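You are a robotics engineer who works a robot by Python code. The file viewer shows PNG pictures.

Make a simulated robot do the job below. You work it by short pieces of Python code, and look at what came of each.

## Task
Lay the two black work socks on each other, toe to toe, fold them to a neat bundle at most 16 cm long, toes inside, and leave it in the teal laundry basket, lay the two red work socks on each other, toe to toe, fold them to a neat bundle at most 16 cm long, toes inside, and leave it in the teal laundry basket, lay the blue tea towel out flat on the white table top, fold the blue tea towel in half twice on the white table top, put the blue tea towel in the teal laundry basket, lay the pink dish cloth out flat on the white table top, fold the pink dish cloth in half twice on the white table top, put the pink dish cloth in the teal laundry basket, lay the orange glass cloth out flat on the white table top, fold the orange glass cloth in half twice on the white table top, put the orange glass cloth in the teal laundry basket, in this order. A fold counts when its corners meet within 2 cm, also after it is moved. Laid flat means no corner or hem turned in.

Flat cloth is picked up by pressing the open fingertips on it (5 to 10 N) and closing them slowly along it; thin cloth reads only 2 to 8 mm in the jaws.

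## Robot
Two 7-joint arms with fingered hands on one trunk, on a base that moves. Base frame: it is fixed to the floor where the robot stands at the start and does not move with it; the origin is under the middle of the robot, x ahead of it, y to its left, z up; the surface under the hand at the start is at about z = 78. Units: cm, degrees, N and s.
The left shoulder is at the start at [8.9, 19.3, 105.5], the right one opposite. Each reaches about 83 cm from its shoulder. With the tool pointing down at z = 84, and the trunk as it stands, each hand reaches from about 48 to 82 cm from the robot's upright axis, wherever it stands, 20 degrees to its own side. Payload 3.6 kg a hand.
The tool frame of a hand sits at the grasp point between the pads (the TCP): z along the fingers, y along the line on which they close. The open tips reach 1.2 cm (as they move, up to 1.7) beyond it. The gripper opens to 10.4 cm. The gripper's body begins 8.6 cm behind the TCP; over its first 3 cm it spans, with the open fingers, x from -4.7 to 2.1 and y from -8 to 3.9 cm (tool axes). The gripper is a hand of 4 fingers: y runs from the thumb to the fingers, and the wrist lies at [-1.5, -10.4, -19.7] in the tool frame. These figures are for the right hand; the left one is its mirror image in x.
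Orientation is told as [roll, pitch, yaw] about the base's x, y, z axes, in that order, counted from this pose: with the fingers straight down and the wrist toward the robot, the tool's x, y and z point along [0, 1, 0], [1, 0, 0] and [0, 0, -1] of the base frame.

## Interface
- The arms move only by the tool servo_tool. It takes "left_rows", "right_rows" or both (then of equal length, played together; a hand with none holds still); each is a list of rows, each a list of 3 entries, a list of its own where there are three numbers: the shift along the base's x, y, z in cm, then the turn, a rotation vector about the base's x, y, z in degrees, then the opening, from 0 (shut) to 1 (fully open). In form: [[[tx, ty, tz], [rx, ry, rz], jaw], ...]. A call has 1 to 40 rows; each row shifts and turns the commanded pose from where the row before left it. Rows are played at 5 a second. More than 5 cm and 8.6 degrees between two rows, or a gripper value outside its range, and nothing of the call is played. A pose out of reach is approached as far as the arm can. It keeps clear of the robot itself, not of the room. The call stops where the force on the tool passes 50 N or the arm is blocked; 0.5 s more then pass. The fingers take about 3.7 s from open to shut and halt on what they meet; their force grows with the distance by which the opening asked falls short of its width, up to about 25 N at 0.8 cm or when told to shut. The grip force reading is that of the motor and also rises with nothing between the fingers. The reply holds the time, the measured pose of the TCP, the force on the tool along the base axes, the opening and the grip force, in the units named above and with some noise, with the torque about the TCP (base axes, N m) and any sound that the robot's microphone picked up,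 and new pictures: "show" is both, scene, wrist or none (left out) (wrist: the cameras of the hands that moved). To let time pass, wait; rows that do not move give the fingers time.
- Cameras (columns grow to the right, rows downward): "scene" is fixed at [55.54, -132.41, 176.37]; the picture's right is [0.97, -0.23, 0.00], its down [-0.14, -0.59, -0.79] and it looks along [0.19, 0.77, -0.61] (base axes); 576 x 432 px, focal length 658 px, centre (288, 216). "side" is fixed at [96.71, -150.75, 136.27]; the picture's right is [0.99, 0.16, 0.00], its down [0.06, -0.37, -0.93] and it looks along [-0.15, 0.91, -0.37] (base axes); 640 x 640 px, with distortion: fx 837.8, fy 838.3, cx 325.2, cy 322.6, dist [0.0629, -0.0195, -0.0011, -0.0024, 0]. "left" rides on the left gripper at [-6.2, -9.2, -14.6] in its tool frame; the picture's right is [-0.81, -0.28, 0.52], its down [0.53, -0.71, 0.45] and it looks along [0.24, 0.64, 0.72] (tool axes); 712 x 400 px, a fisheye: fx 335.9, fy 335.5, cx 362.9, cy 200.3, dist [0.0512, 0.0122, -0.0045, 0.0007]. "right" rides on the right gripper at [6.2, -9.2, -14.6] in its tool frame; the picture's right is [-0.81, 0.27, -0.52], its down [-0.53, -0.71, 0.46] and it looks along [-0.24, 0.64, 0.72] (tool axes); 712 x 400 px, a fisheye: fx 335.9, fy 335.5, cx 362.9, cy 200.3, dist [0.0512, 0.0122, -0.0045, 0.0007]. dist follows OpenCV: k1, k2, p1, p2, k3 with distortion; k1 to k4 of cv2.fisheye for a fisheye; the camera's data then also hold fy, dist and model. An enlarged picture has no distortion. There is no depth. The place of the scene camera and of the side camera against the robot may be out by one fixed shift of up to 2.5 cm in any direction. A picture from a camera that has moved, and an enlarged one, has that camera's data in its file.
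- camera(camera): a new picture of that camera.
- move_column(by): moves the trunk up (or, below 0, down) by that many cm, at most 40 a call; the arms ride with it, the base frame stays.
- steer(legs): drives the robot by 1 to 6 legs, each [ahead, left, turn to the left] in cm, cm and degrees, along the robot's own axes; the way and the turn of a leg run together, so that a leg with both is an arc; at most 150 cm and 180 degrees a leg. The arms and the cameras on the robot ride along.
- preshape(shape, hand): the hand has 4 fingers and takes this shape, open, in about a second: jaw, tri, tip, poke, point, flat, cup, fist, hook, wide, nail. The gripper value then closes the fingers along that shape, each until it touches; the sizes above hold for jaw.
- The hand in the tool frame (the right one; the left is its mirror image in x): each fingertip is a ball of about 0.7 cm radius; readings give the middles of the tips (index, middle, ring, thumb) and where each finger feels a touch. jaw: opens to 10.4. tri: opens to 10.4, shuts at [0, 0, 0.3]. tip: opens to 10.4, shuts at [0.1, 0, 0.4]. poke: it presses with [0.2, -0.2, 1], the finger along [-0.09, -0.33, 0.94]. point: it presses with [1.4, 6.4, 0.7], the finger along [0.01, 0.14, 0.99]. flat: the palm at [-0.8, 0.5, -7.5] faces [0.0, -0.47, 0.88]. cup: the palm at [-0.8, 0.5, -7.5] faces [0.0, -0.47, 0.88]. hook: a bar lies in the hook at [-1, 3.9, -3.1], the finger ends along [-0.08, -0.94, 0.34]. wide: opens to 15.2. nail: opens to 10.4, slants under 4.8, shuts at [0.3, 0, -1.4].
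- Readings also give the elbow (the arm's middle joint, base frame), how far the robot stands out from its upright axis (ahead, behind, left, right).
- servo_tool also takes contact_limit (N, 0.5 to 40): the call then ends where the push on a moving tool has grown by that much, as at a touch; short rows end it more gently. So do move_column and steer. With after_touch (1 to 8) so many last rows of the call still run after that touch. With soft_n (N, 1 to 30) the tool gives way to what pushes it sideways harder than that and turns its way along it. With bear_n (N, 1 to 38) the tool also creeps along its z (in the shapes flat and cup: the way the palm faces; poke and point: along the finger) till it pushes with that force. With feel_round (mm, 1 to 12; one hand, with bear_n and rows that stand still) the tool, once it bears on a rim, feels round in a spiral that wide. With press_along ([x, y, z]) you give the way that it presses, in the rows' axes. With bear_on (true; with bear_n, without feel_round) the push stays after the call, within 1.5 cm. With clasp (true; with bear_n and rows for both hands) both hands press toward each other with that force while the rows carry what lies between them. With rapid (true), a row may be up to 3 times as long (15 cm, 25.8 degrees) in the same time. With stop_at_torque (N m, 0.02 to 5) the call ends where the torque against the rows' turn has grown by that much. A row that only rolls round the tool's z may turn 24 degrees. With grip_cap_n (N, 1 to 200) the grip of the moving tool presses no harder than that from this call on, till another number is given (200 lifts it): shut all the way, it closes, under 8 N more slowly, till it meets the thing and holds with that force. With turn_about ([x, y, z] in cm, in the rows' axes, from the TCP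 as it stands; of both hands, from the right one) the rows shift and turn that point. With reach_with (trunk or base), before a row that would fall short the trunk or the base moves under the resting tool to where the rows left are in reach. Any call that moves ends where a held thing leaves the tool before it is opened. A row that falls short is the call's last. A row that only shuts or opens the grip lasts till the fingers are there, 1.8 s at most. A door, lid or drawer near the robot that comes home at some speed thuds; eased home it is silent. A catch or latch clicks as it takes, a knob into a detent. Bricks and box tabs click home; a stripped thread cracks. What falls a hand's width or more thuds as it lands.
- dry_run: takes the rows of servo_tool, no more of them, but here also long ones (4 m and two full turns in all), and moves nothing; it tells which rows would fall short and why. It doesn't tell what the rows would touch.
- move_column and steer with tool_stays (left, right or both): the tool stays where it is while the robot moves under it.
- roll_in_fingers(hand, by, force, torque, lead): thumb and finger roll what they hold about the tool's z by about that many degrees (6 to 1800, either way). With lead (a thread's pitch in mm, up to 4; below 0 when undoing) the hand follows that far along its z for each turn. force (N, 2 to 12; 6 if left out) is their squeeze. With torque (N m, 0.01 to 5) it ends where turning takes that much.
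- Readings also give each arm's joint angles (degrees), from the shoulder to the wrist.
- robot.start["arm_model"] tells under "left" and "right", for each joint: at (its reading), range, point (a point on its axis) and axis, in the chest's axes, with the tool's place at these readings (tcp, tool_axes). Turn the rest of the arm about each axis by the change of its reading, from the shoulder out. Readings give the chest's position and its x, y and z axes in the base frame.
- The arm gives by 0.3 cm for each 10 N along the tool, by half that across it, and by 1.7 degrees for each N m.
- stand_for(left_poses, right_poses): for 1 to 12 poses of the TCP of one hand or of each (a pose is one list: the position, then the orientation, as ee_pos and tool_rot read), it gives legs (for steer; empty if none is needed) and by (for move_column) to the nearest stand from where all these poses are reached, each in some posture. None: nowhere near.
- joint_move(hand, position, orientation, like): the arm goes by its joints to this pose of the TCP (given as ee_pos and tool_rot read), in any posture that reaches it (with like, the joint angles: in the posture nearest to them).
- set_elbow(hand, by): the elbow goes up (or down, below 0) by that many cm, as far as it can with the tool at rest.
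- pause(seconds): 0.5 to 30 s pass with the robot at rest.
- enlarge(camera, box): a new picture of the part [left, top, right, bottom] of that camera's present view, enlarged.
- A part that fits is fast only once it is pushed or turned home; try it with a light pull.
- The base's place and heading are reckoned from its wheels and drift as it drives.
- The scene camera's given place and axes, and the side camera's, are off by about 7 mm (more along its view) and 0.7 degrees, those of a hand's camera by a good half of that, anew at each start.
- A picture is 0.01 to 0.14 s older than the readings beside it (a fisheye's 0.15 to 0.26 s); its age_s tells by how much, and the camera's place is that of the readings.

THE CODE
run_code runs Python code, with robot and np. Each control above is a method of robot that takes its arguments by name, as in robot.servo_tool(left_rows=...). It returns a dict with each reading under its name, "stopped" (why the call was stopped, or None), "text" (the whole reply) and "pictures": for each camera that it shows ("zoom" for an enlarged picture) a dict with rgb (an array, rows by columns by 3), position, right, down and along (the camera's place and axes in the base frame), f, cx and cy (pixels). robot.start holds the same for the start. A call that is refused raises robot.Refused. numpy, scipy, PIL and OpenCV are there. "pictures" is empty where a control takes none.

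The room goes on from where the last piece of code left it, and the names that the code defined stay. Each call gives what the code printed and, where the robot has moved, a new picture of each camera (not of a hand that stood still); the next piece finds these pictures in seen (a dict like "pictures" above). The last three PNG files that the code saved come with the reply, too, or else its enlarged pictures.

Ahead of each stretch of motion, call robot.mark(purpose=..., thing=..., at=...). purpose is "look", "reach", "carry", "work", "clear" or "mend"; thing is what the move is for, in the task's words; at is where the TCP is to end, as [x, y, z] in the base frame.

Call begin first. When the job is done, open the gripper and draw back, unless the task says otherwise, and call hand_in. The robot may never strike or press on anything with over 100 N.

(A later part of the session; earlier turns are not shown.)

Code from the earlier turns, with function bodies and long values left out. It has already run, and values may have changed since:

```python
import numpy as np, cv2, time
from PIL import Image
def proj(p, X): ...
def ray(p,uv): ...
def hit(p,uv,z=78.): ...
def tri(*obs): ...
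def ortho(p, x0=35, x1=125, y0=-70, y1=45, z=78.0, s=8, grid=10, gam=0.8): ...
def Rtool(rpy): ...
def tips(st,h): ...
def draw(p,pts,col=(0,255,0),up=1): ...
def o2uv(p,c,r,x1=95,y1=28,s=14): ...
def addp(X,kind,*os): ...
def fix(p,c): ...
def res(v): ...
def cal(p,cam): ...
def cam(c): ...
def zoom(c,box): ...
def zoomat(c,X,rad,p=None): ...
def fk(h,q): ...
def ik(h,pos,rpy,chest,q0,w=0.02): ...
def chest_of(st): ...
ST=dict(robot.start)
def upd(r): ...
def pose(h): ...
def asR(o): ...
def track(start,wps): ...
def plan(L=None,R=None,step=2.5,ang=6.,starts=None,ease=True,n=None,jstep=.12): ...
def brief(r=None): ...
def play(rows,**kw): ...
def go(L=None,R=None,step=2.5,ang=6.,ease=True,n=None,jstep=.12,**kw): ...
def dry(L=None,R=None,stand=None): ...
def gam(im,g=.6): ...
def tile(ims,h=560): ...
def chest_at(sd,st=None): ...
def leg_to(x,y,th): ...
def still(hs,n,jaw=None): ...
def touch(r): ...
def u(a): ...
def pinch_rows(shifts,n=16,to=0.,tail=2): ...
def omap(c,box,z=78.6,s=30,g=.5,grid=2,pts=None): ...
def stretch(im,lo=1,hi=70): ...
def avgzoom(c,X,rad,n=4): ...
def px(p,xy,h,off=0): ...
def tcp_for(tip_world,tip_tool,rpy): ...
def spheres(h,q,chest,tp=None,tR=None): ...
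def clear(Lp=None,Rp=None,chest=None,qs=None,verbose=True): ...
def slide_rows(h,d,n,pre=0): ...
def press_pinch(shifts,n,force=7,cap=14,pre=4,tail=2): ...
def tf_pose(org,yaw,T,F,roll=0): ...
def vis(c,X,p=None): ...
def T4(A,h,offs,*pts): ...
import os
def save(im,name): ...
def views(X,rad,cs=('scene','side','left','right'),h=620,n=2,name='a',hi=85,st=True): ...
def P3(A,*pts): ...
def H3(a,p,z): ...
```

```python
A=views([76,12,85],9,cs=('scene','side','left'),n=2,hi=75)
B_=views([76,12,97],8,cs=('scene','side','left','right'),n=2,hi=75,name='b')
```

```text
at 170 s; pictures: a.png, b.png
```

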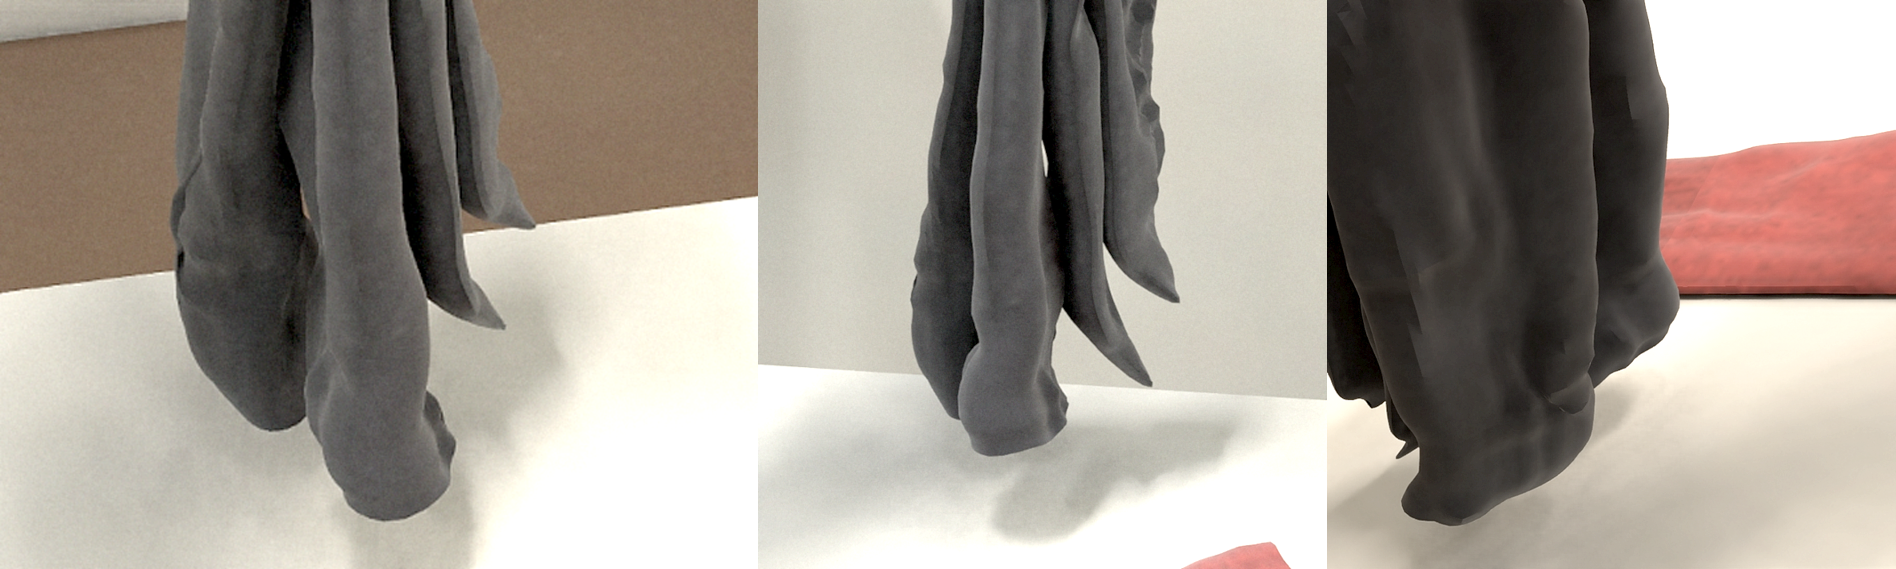

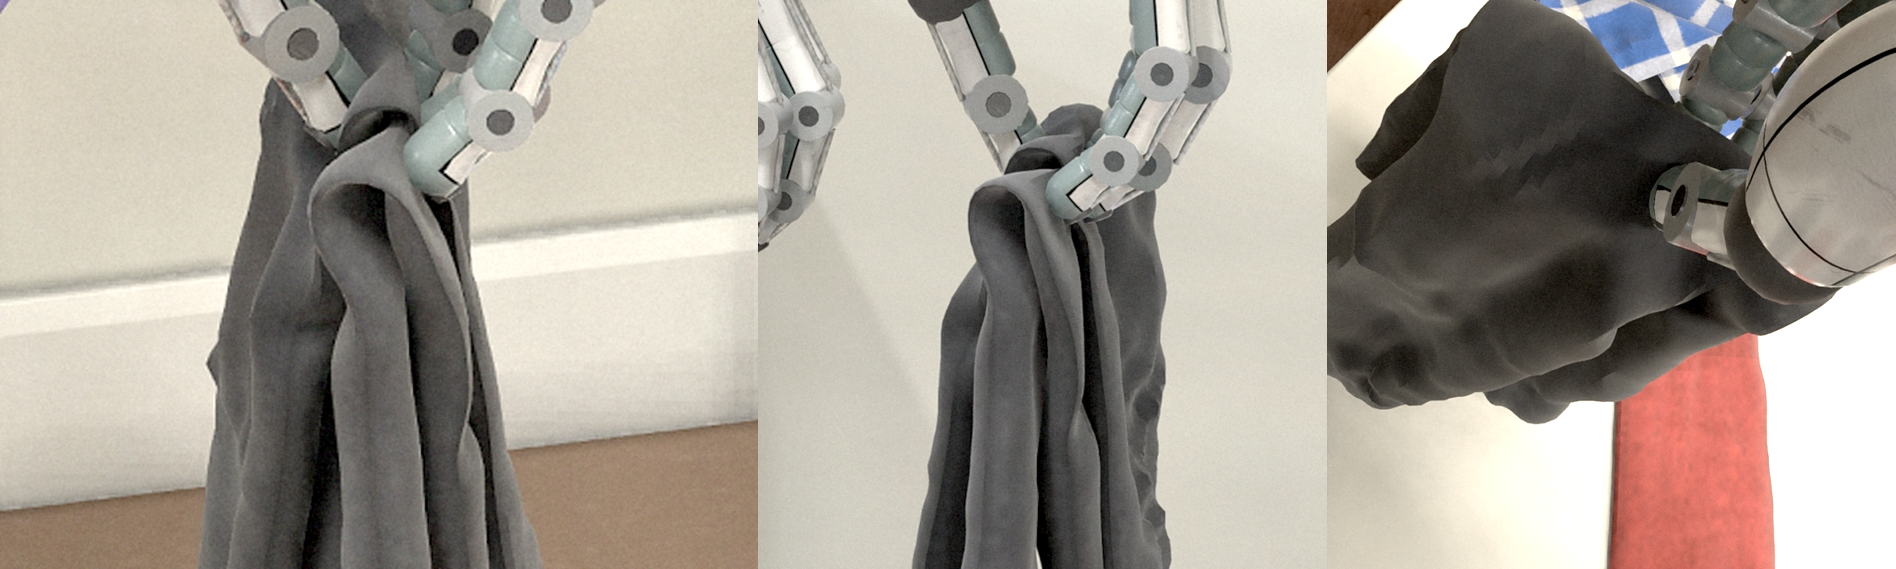

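```python
print('inner toe',P3(A,(503,328),(1151,385),None)); print('outer toe',P3(A,(534,227),(1178,302),None))
print('inner cuff',P3(A,(455,445),(1067,412),None), P3(A,(385,519),(1003,455),None))
print('outer cuff',P3(A,(275,430),(950,420),None))
for p in ((1403,503),(1460,523),(1593,430),(1678,310)): print(p,H3(A[2],p,80),H3(A[2],p,82))
def vplane(p,x,y0,y1,z0,z1,s=25):
    ys=y1-(np.arange(int((y1-y0)*s))+.5)/s; zs=z1-(np.arange(int((z1-z0)*s))+.5)/s
    Zg,Yg=np.meshgrid(zs,ys,indexing='ij'); uv=proj(p,np.stack([np.full_like(Zg,x),Yg,Zg],-1)).astype(np.float32)
    im=gam(cv2.remap(np.ascontiguousarray(p['rgb']),uv[...,0]-.5,uv[...,1]-.5,cv2.INTER_CUBIC),.5)
    for y in range(int(y0),int(y1)+1,2): cv2.line(im,(int((y1-y)*s),0),(int((y1-y)*s),8),(255,255,0),1); cv2.putText(im,str(y),(int((y1-y)*s),20),0,.4,(0,255,255),1)
    for z in range(int(z0),int(z1)+1,2): cv2.putText(im,str(z),(0,int((z1-z)*s)),0,.4,(0,255,255),1)
    return im
save(vplane(avgzoom('left',[75,12,91],17,2),74.5,0,26,78,104),'a')
```

```text
inner toe (array([79.22, 15.03, 81.17]), [0.02, 0.02])
outer toe (array([80.06, 14.71, 84.1 ]), [0.01, 0.01])
inner cuff (array([77.13,  9.35, 81.95]), [0.16, 0.16]) (array([75.25,  8.56, 80.69]), [0.16, 0.16])
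outer cuff (array([73.16, 12.92, 80.44]), [0.14, 0.14])
(1403, 503) [76.59 19.98 80.  ] [74.75 20.58 82.  ]
(1460, 523) [73.68 19.06 80.  ] [72.05 19.72 82.  ]
(1593, 430) [73.48 12.85 80.  ] [71.86 13.94 82.  ]
(1678, 310) [75.97  6.83 80.  ] [74.18  8.35 82.  ]
at 170 s; pictures: a.png
```

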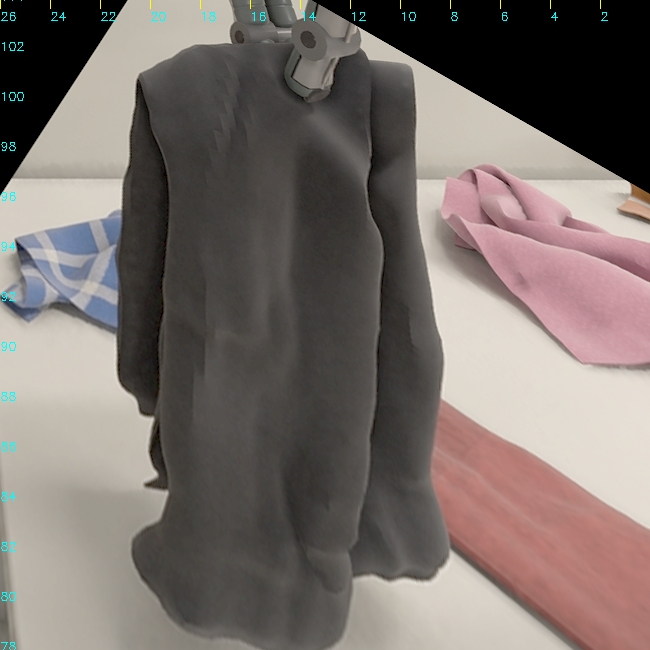

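```python
W=[([83,14,101.3],[0,0,3]),([81,14,98],),([76,14,93],),([69,14,87],),([63.5,14,82.6],[0,-8,3]),([61,14,80.6],[0,-15,3])]
t=dry(None,W); print(t); clear(None,W[-1]); clear(None,(W[3][0],[0,0,3]))
if t.startswith('every'):
    robot.mark(purpose='mend',thing='black work socks (lay the folded pair flat)',at=[61,14,80.6])
    r=go(R=W[:1],step=2); r=go(R=W[1:],step=1.7)
    A=views([71,14,80],14,cs=('scene','side','left'))
```

```text
every row is in reach
right fingertips at the last pose, as now bent (base frame): [[62.2, 14.8, 80.5], [62.3, 13.0, 80.6], [61.8, 11.3, 80.7], [60.5, 14.2, 80.4]]
gap (12.3, 'cam', 'wrist') lowest (84.7, 'right', 'knuckle') err 0 0.0
gap (8.6, 'palm', 'cam') lowest (90.8, 'right', 'knuckle') err 0 0.0
t=172.0 stopped=None
 L pos[60.0, 33.99, 94.06] rot[-0.2, 0.0, -5.0] F[-0.1, 0.0, 0.1] w=5.13 gf=0.1 elbow[29.3, 55.6, 106.5]
 R pos[83.02, 14.06, 101.26] rot[0.1, 0.0, 3.1] F[0.3, 0.0, 0.0] w=0.86 gf=16.2 elbow[58.6, -11.3, 110.9]
t=176.6 stopped=None
 L pos[59.99, 33.99, 94.07] rot[-0.2, 0.0, -5.0] F[-0.1, -0.2, 0.1] w=5.13 gf=0.0 elbow[29.2, 55.6, 106.6]
 R pos[60.92, 13.93, 80.7] rot[-0.1, -15.1, 3.0] F[-0.7, -0.3, 0.9] w=0.85 gf=16.0 elbow[58.1, -14.5, 98.6]
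at 178 s; pictures: scene, right, side, a.png
```

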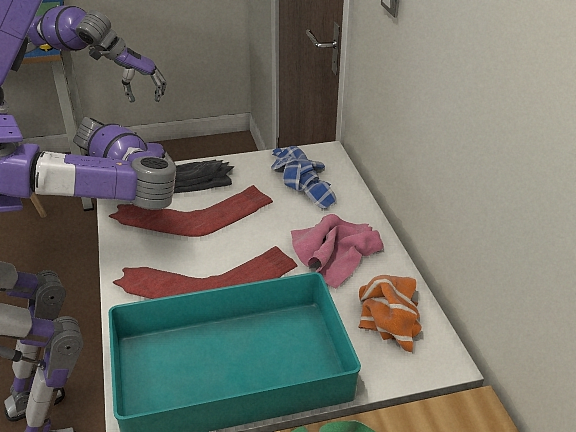

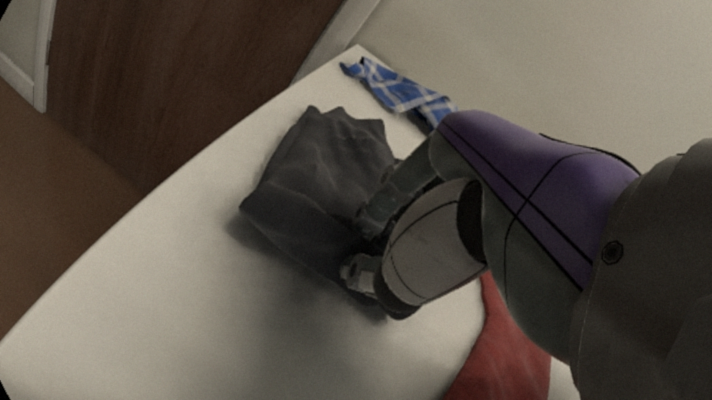

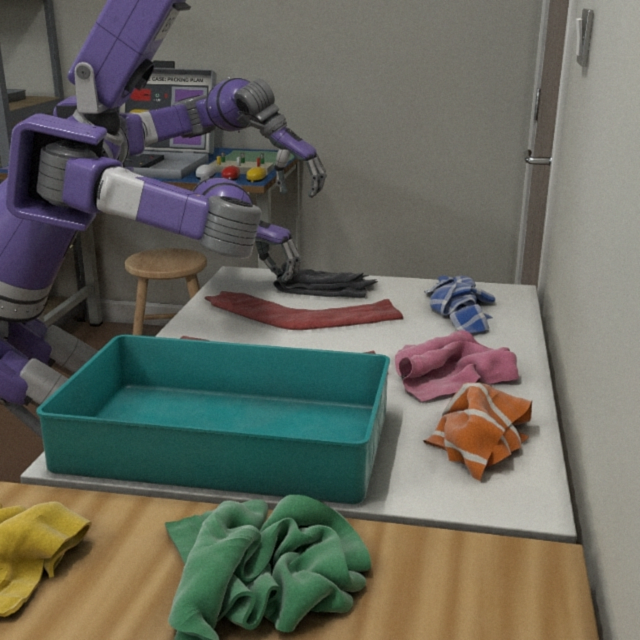

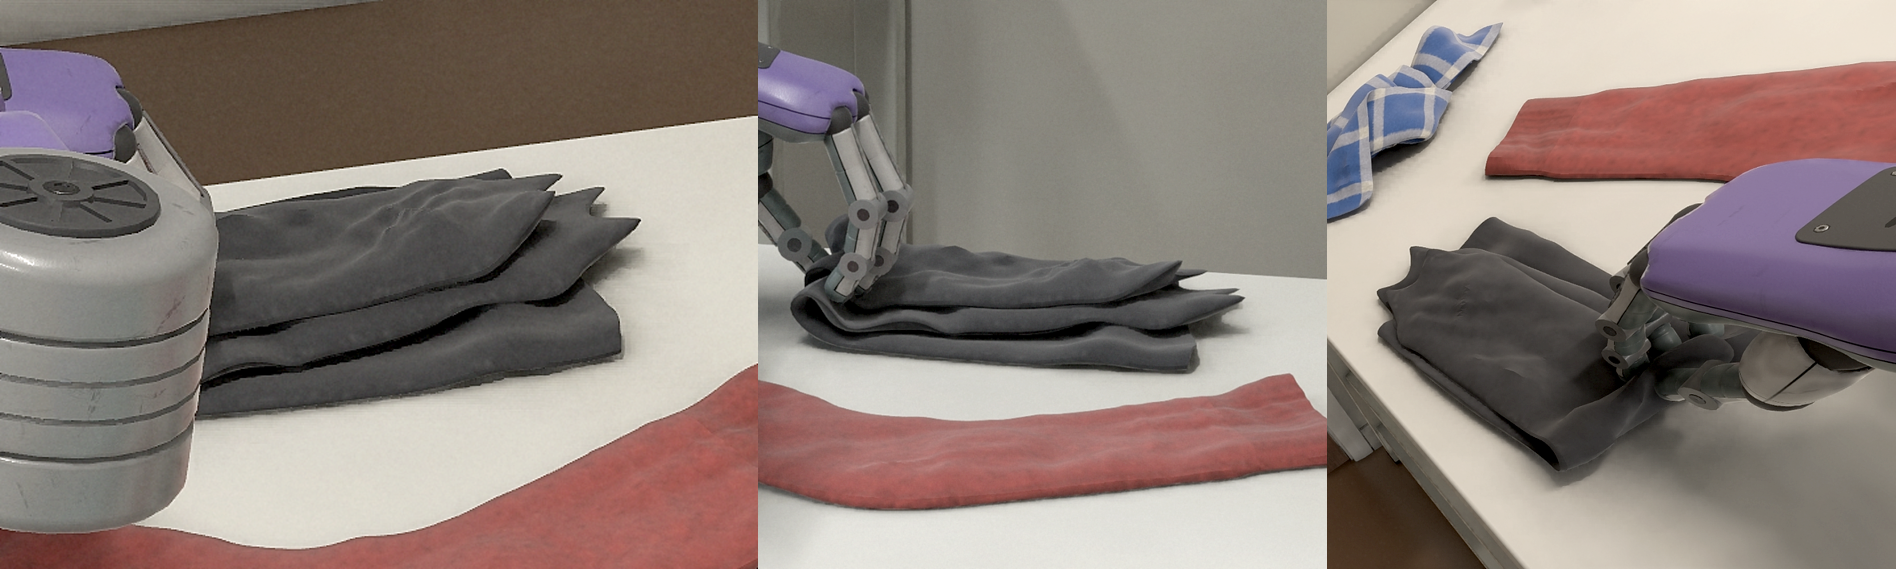

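```python
robot.mark(purpose='mend',thing='black work socks (take both toes to refold)',at=[78,16.5,80.5])
r=go(R=[([60.2,13.9,80.5],None,.3)],step=.5,jstep=.06,ease=False)
Rw=[([59,13.5,85],None,.35),([64,0,90],[0,-8,15]),([72,-12,92],[0,0,25])]
Lw=[([60,34,94],[0,0,-5]),([66,28,92],[0,8,0],.45),([77,18,87],[0,18,5],.4)]
for a,b in zip(Lw,Rw): clear(a,(b[0],b[1] or [0,-15,3]))
t=dry(Lw,Rw); print(t)
if t.startswith('every'):
    r=go(L=Lw,R=Rw,step=3)
    A=views([77,16,79.5],7,cs=('side','right','left'))
    save(tile([omap('left',(66,86,6,26),z=80,s=32),omap('right',(56,86,4,26),z=79.3,s=22)],640),'b')
```

```text
t=179.0 stopped=None
 L pos[59.99, 33.98, 94.06] rot[-0.2, 0.0, -5.0] F[-0.1, -0.1, 0.1] w=5.13 gf=0.0 elbow[29.2, 55.6, 106.6]
 R pos[60.3, 13.85, 80.49] rot[-0.2, -15.1, 3.0] F[-0.7, -0.4, 0.9] w=2.93 gf=0.1 elbow[58.1, -14.3, 98.3]
gap (10.3, 'cam', 'cam') lowest (89.2, 'right', 'knuckle') err 0.0 0.0
gap (14.0, 'cam', 'cam') lowest (94.0, 'right', 'knuckle') err 0.0 0.16
gap (16.9, 'cam', 'knuckle') lowest (90.1, 'left', 'knuckle') err 0.0 0.0
every row is in reach
left fingertips at the last pose, as now bent (base frame): [[80.0, 17.7, 85.6], [79.9, 19.4, 85.6], [79.9, 21.1, 86.0], [73.7, 17.7, 87.9]]
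right fingertips at the last pose, as now bent (base frame): [[73.8, -10.4, 91.6], [74.5, -12.0, 91.6], [75.3, -13.5, 92.0], [69.9, -12.9, 91.7]]
t=182.2 stopped=None
 L pos[77.0, 17.94, 87.0] rot[0.2, 18.2, 4.9] F[-0.4, 0.1, 0.1] w=4.37 gf=0.1 elbow[48.6, 34.2, 105.9]
 R pos[72.01, -11.96, 91.98] rot[0.1, -0.2, 25.0] F[-0.1, -0.1, 0.2] w=3.49 gf=0.0 elbow[43.2, -38.3, 107.4]
at 182 s; pictures: scene, right, left, side, a.png, b.png
```

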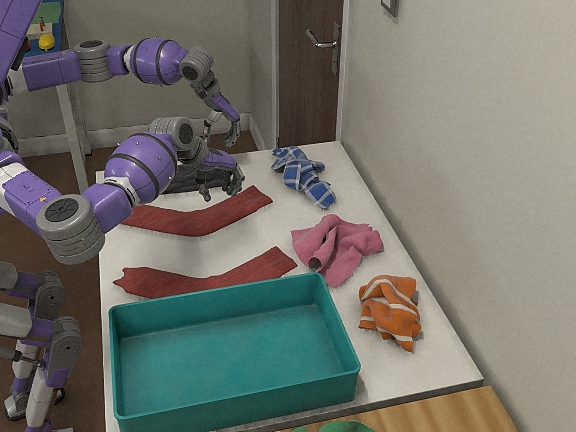

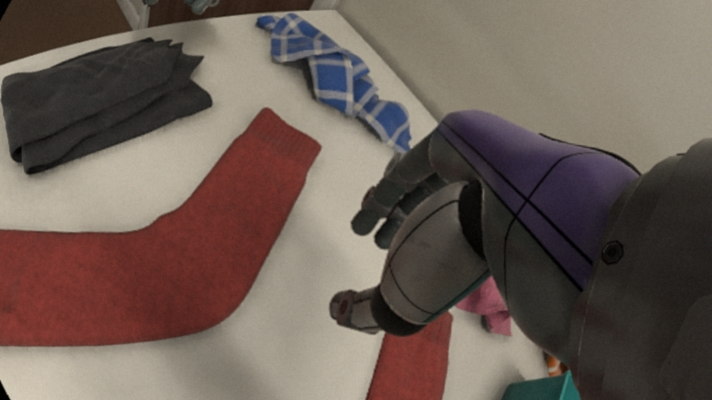

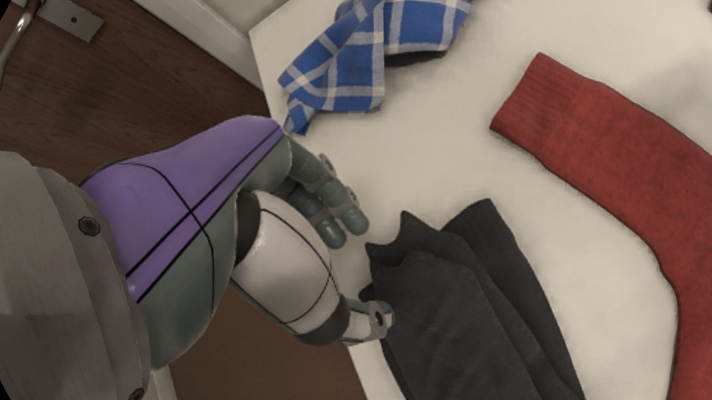

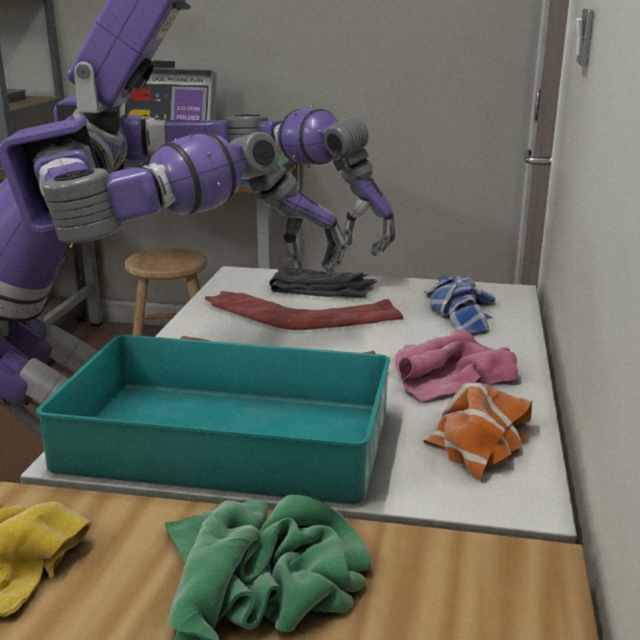

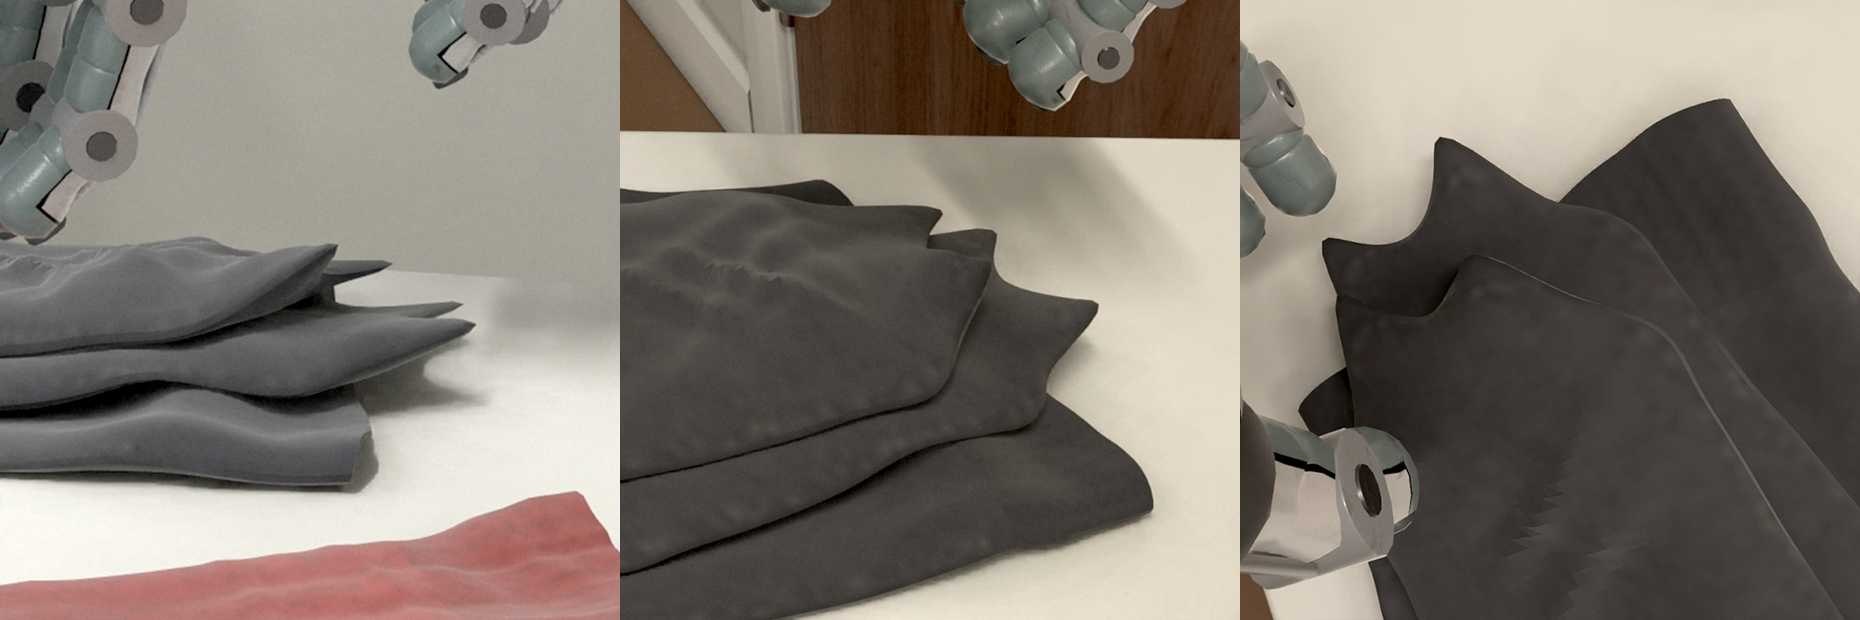

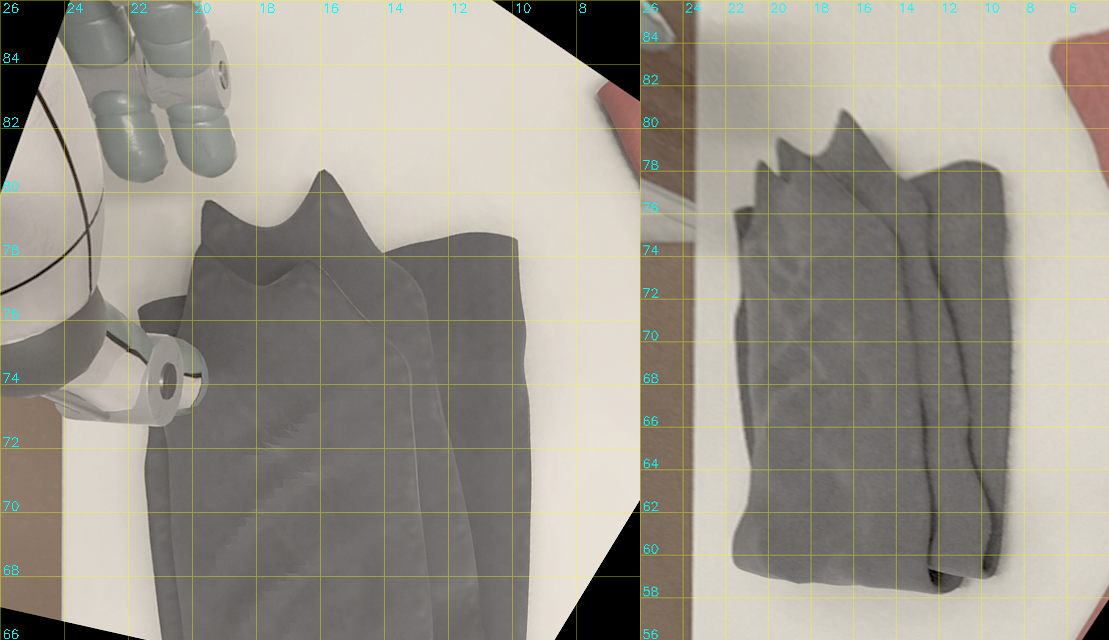

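```python
print('inner R',P3(A,(475,324),(1097,303),(1442,139)),'inner L',P3(A,(461,304),(994,232),(1325,240)))
print('outer R',P3(A,(336,246),(990,260),(1472,257)),'outer L',P3(A,(390,262),(941,210),(1338,297)))
org=(74.3,17.2); yw=4
G=[tf_pose(org,yw,(0,80.35),(7.2,79.1)),tf_pose(org,yw,(0,80.25),(5.3,79.15)),tf_pose(org,yw,(0,80.25),(3.8,79.8)),tf_pose(org,yw,(0.1,80.25),(1.9,80.1))]
r=go(L=[(G[0][0]+[0,0,2.5],G[0][1],G[0][2]),G[0]],step=1.4,contact_limit=5); print(tips(ST,'left').round(1))
A=views([77,16,79.5],7,cs=('side','right','left'))
```

```text
inner R (array([80.72, 16.03, 79.6 ]), [0.07, 0.17, 0.12]) inner L (array([80.02, 20.05, 78.66]), [0.04, 0.13, 0.11])
outer R (array([77.56, 16.19, 81.23]), [0.08, 0.17, 0.12]) outer L (array([78.37, 19.94, 79.61]), [0.03, 0.11, 0.09])
t=185.5 stopped=None
 L pos[77.91, 17.47, 80.04] rot[0.2, 9.2, 3.9] F[-0.4, 0.0, 0.2] w=5.74 gf=0.1 elbow[47.8, 36.2, 102.1]
 R pos[71.99, -11.93, 91.98] rot[0.1, -0.2, 24.9] F[-0.3, -0.2, -0.1] w=3.49 gf=0.1 elbow[43.2, -38.3, 107.3]
[[81.4 17.  79.1]
 [81.4 18.8 79.1]
 [81.3 20.5 79.4]
 [74.2 17.3 80.3]]
at 186 s; pictures: scene, left, side, a.png
```

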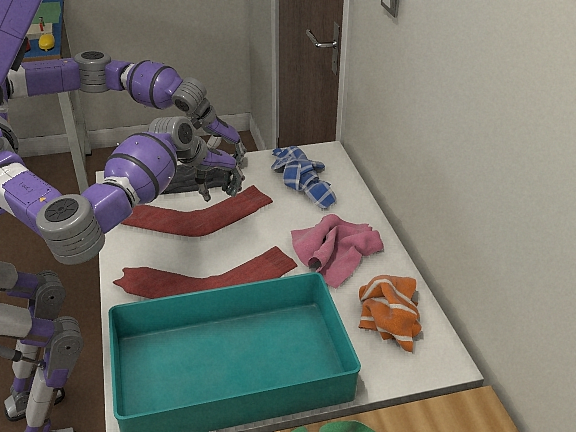

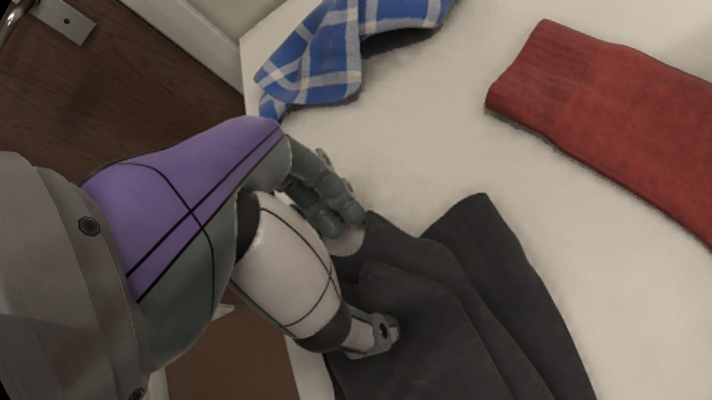

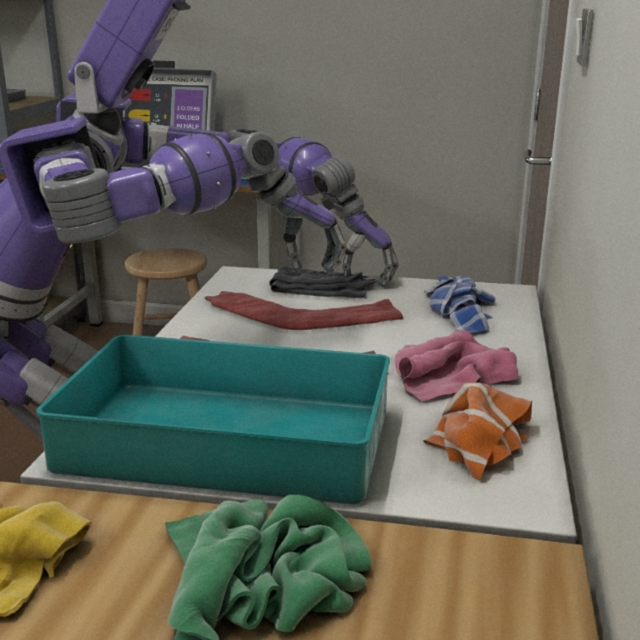

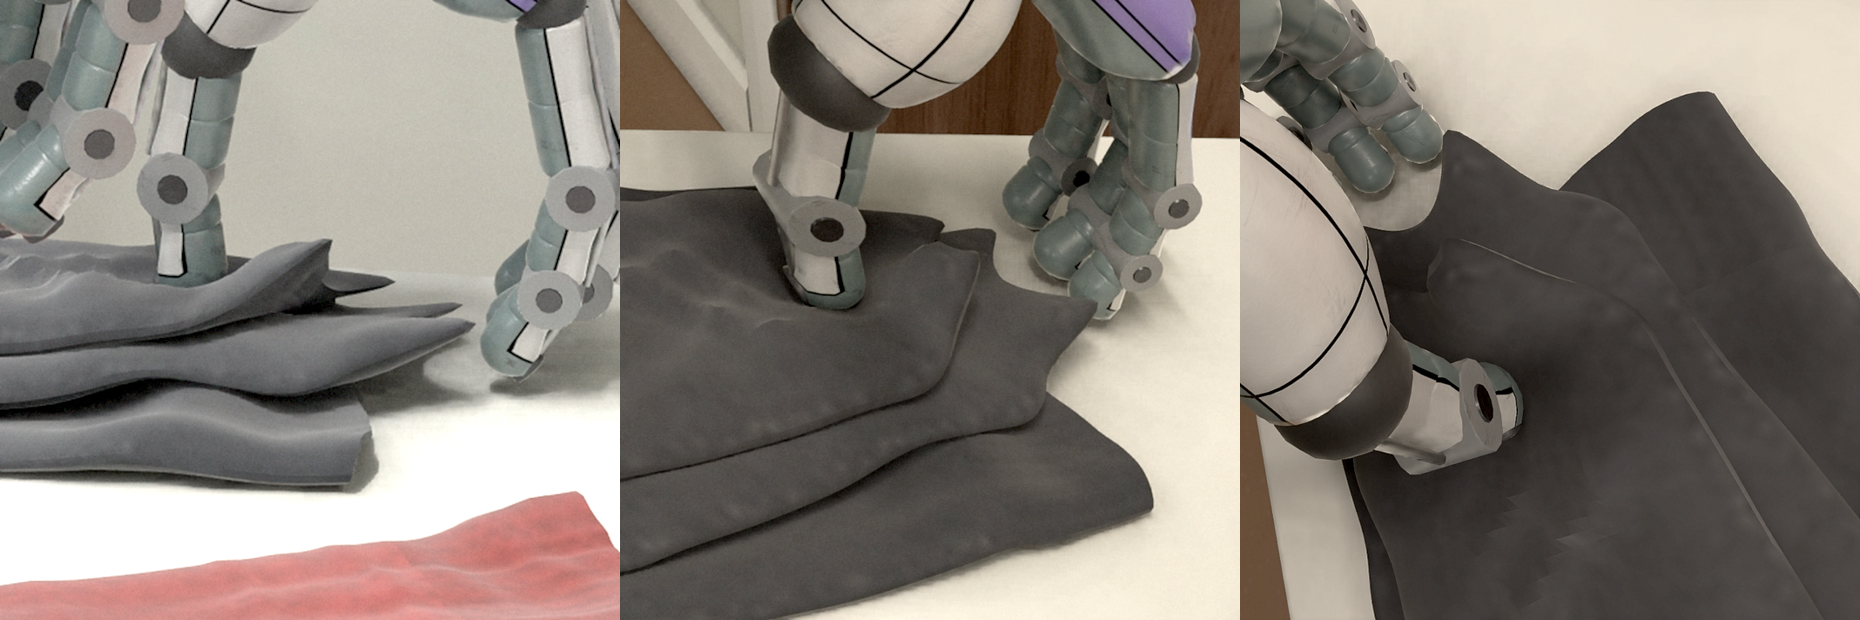

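```python
org=(74.3,16.8)
G=[tf_pose(org,yw,(0,80.3),(6.9,78.95)),tf_pose(org,yw,(0,80.25),(5.2,79.0)),tf_pose(org,yw,(0,80.2),(3.8,79.75)),tf_pose(org,yw,(0.1,80.2),(1.9,80.1))]
r=go(L=G+[(G[3][0],G[3][1],0.)]*2,step=.25,ang=2,jstep=.03,ease=False,grip_cap_n=16); touch(r)
A=views([76,16,80],6.5,cs=('side','right','left'))
```

```text
t=190.6 stopped=None
 L pos[75.37, 16.89, 80.51] rot[-0.3, 0.8, 3.9] F[0.0, -0.1, 0.4] w=0.0 gf=16.3 elbow[46.4, 39.8, 101.9]
 R pos[71.99, -11.93, 91.97] rot[0.1, -0.2, 24.9] F[-0.2, -0.2, 0.1] w=3.49 gf=0.1 elbow[43.2, -38.3, 107.3]
   left_fingertips: [[-0.69, 0.61, 0.48], [1.19, 0.34, 0.51], [2.76, -0.13, -0.02], [0.11, -0.7, 0.38]]
   right_fingertips: [[0.6, 2.58, 0.35], [-1.11, 2.46, 0.36], [-2.78, 2.55, 0.0], [0.04, -2.67, 0.25]]
at 191 s; pictures: scene, left, side, a.png
```

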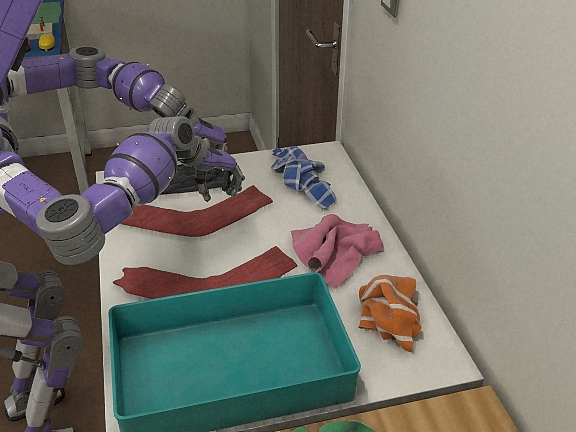

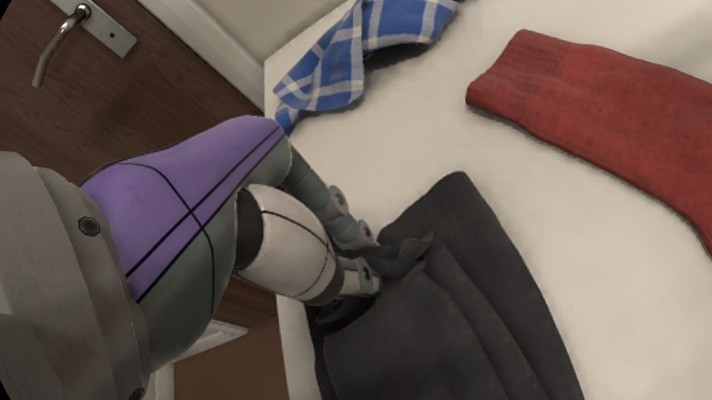

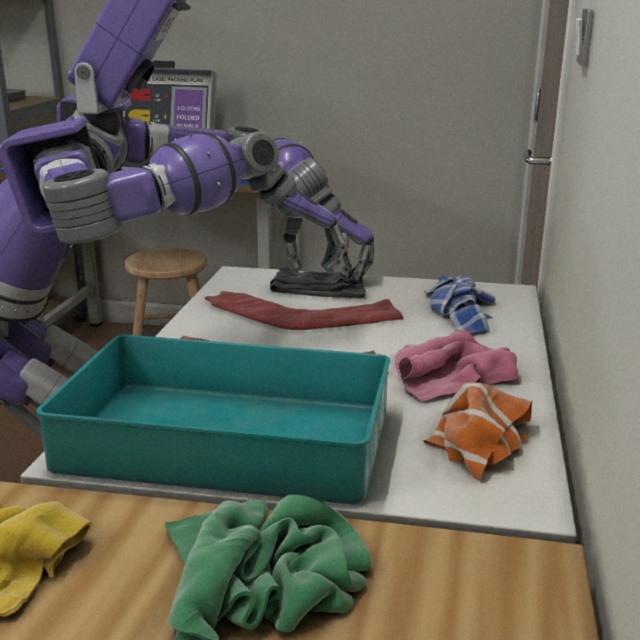

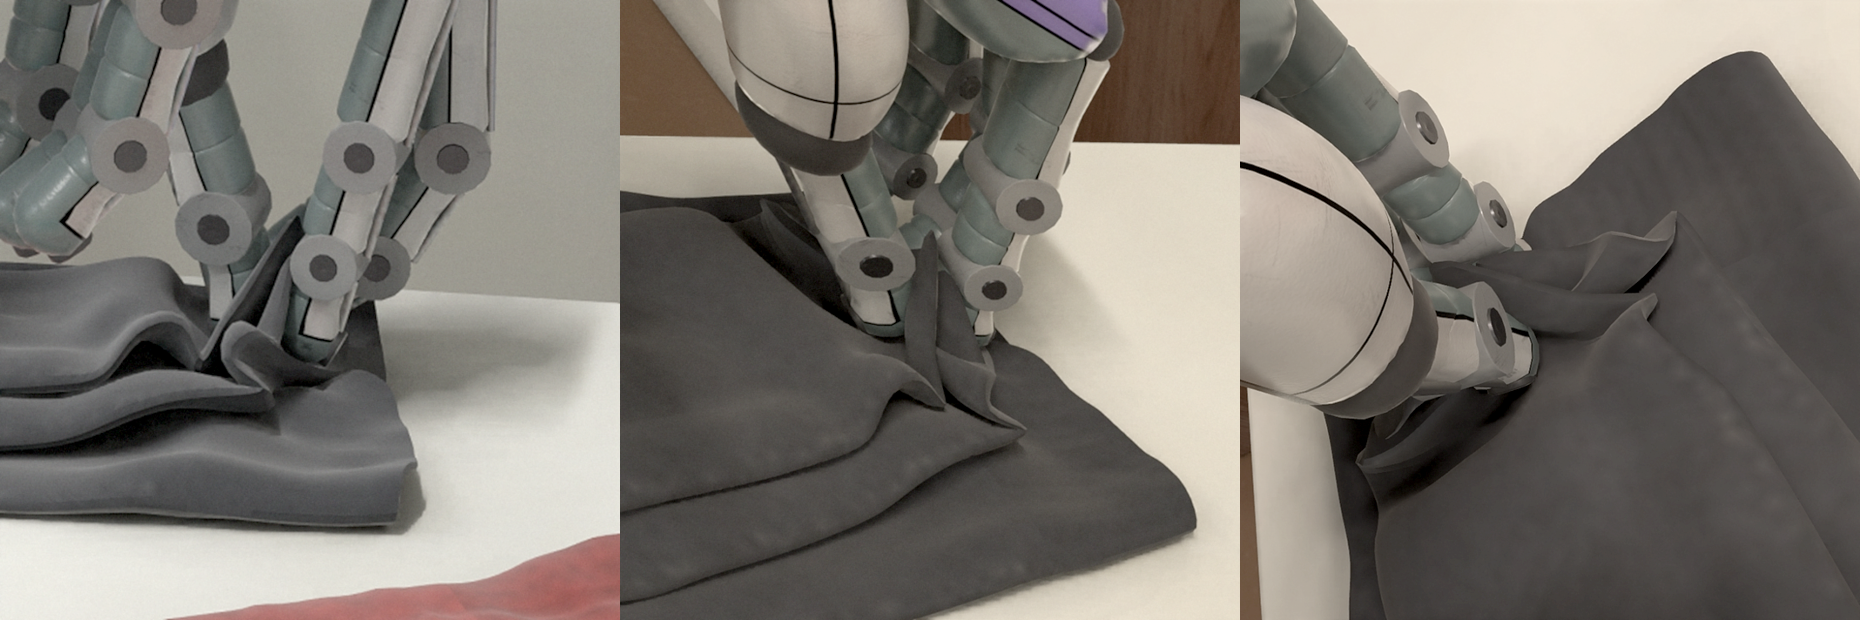

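```python
r=go(L=[([74.3,16.9,85.5],)],step=1.2); touch(r)
A=views([74,16,82.5],7.5,cs=('side','right','left'))
```

```text
t=192.2 stopped=None
 L pos[74.3, 16.86, 85.53] rot[-0.3, 0.8, 3.9] F[-0.4, -0.2, -0.1] w=0.0 gf=15.9 elbow[46.2, 40.6, 104.6]
 R pos[71.98, -11.94, 91.97] rot[0.1, -0.2, 24.9] F[-0.2, -0.1, 0.1] w=3.49 gf=0.0 elbow[43.2, -38.3, 107.2]
   left_fingertips: [[-0.69, 0.61, 0.48], [1.0, 0.43, 0.49], [2.76, -0.13, -0.02], [0.11, -0.7, 0.38]]
   right_fingertips: [[0.6, 2.58, 0.35], [-1.11, 2.46, 0.36], [-2.78, 2.55, 0.0], [0.04, -2.67, 0.25]]
at 192 s; pictures: scene, left, side, a.png
```

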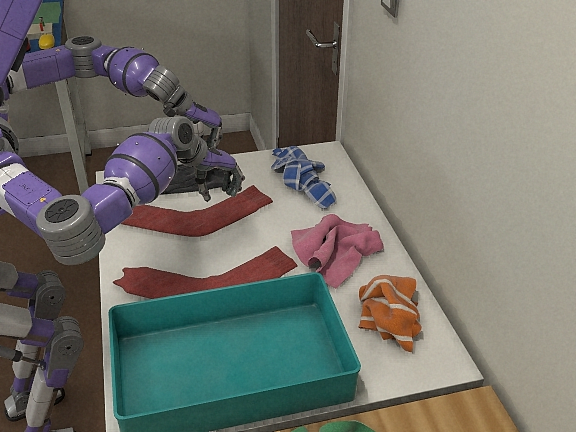

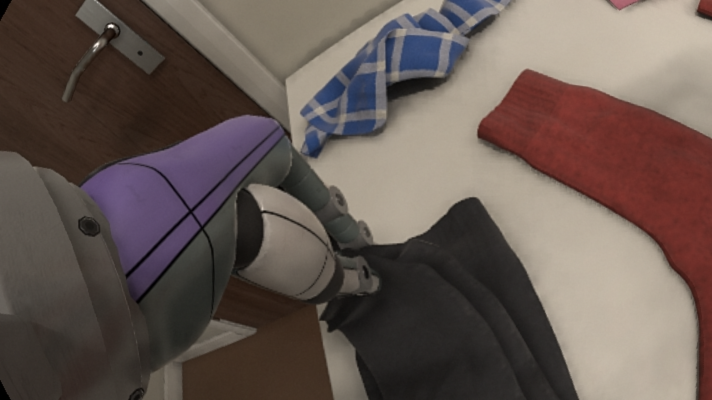

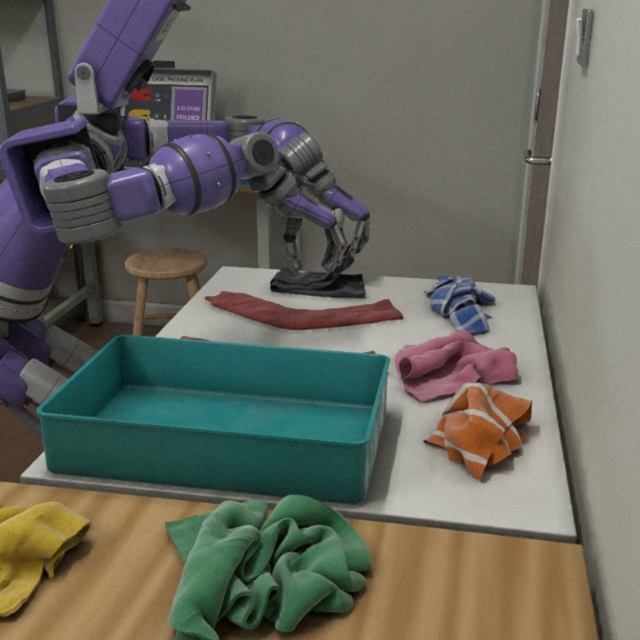

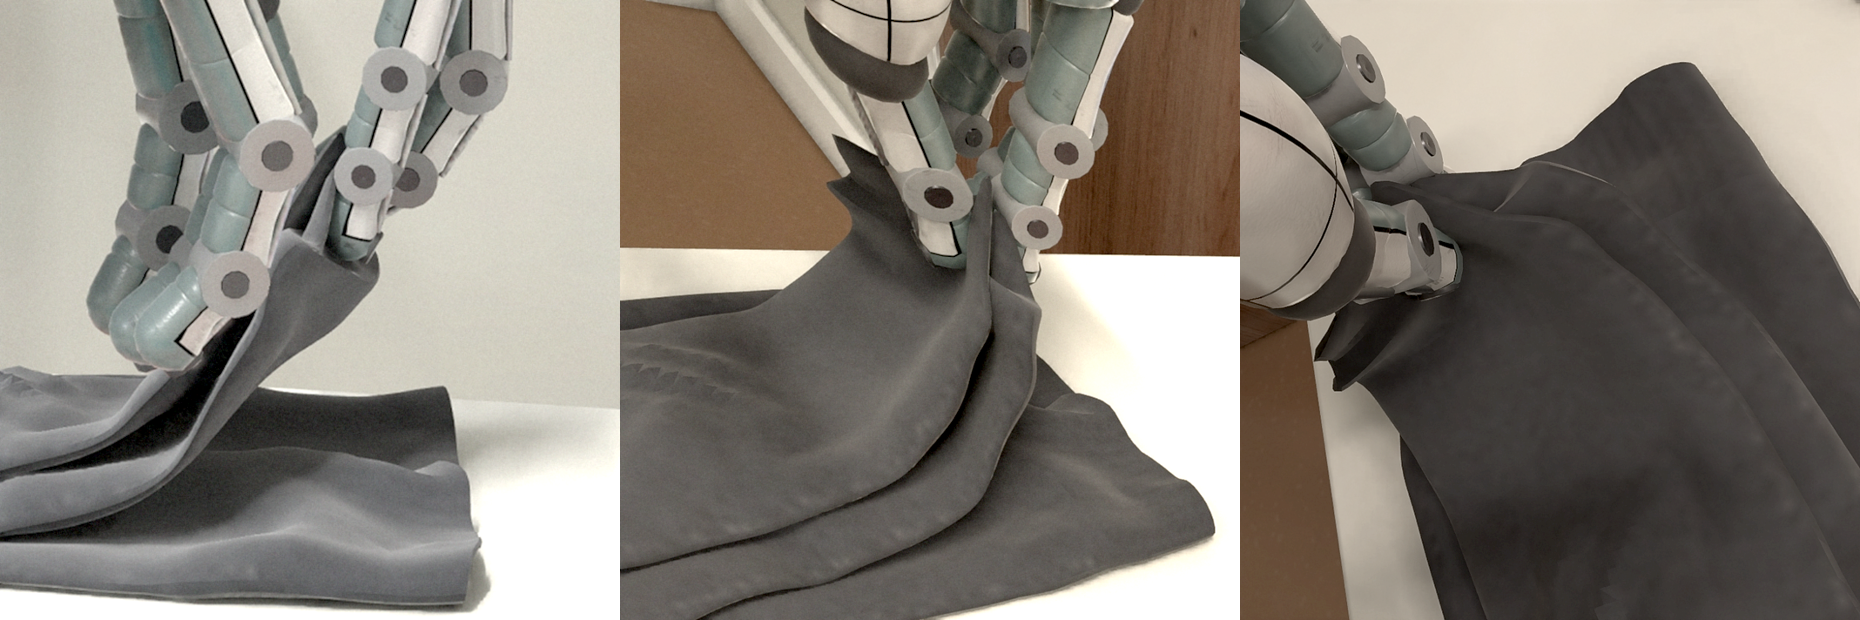

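```python
W=[([70,16.5,92],[0,0,0]),([65,16,100],[0,-10,0]),([68,15,110],[0,-20,0]),([76,14,121],[0,-28,0])]
t=dry(W); print(t); clear(W[-1])
if t.startswith('every'):
    r=go(L=W,step=2.0); touch(r)
    A=views([76,14,100],24,cs=('scene','side','right'),hi=80)
```

```text
every row is in reach
left fingertips at the last pose, as now bent (base frame): [[76.7, 13.3, 120.8], [76.6, 15.0, 120.7], [75.9, 16.8, 120.9], [75.5, 14.1, 120.3]]
gap (22.3, 'cam', 'wrist') lowest (95.8, 'right', 'knuckle') err 0.0 0
t=197.4 stopped=None
 L pos[75.95, 14.08, 120.98] rot[0.2, -28.1, 0.0] F[0.1, 0.0, -0.4] w=0.0 gf=15.9 elbow[44.0, 37.2, 119.9]
 R pos[71.99, -11.93, 91.97] rot[0.1, -0.2, 24.9] F[-0.2, -0.1, 0.0] w=3.49 gf=0.0 elbow[43.2, -38.3, 107.3]
   left_fingertips: [[-0.69, 0.61, 0.48], [1.0, 0.43, 0.49], [2.76, -0.13, -0.02], [0.11, -0.7, 0.38]]
   right_fingertips: [[0.6, 2.58, 0.35], [-1.11, 2.46, 0.36], [-2.78, 2.55, 0.0], [0.04, -2.67, 0.25]]
at 200 s; pictures: scene, left, side, a.png
```

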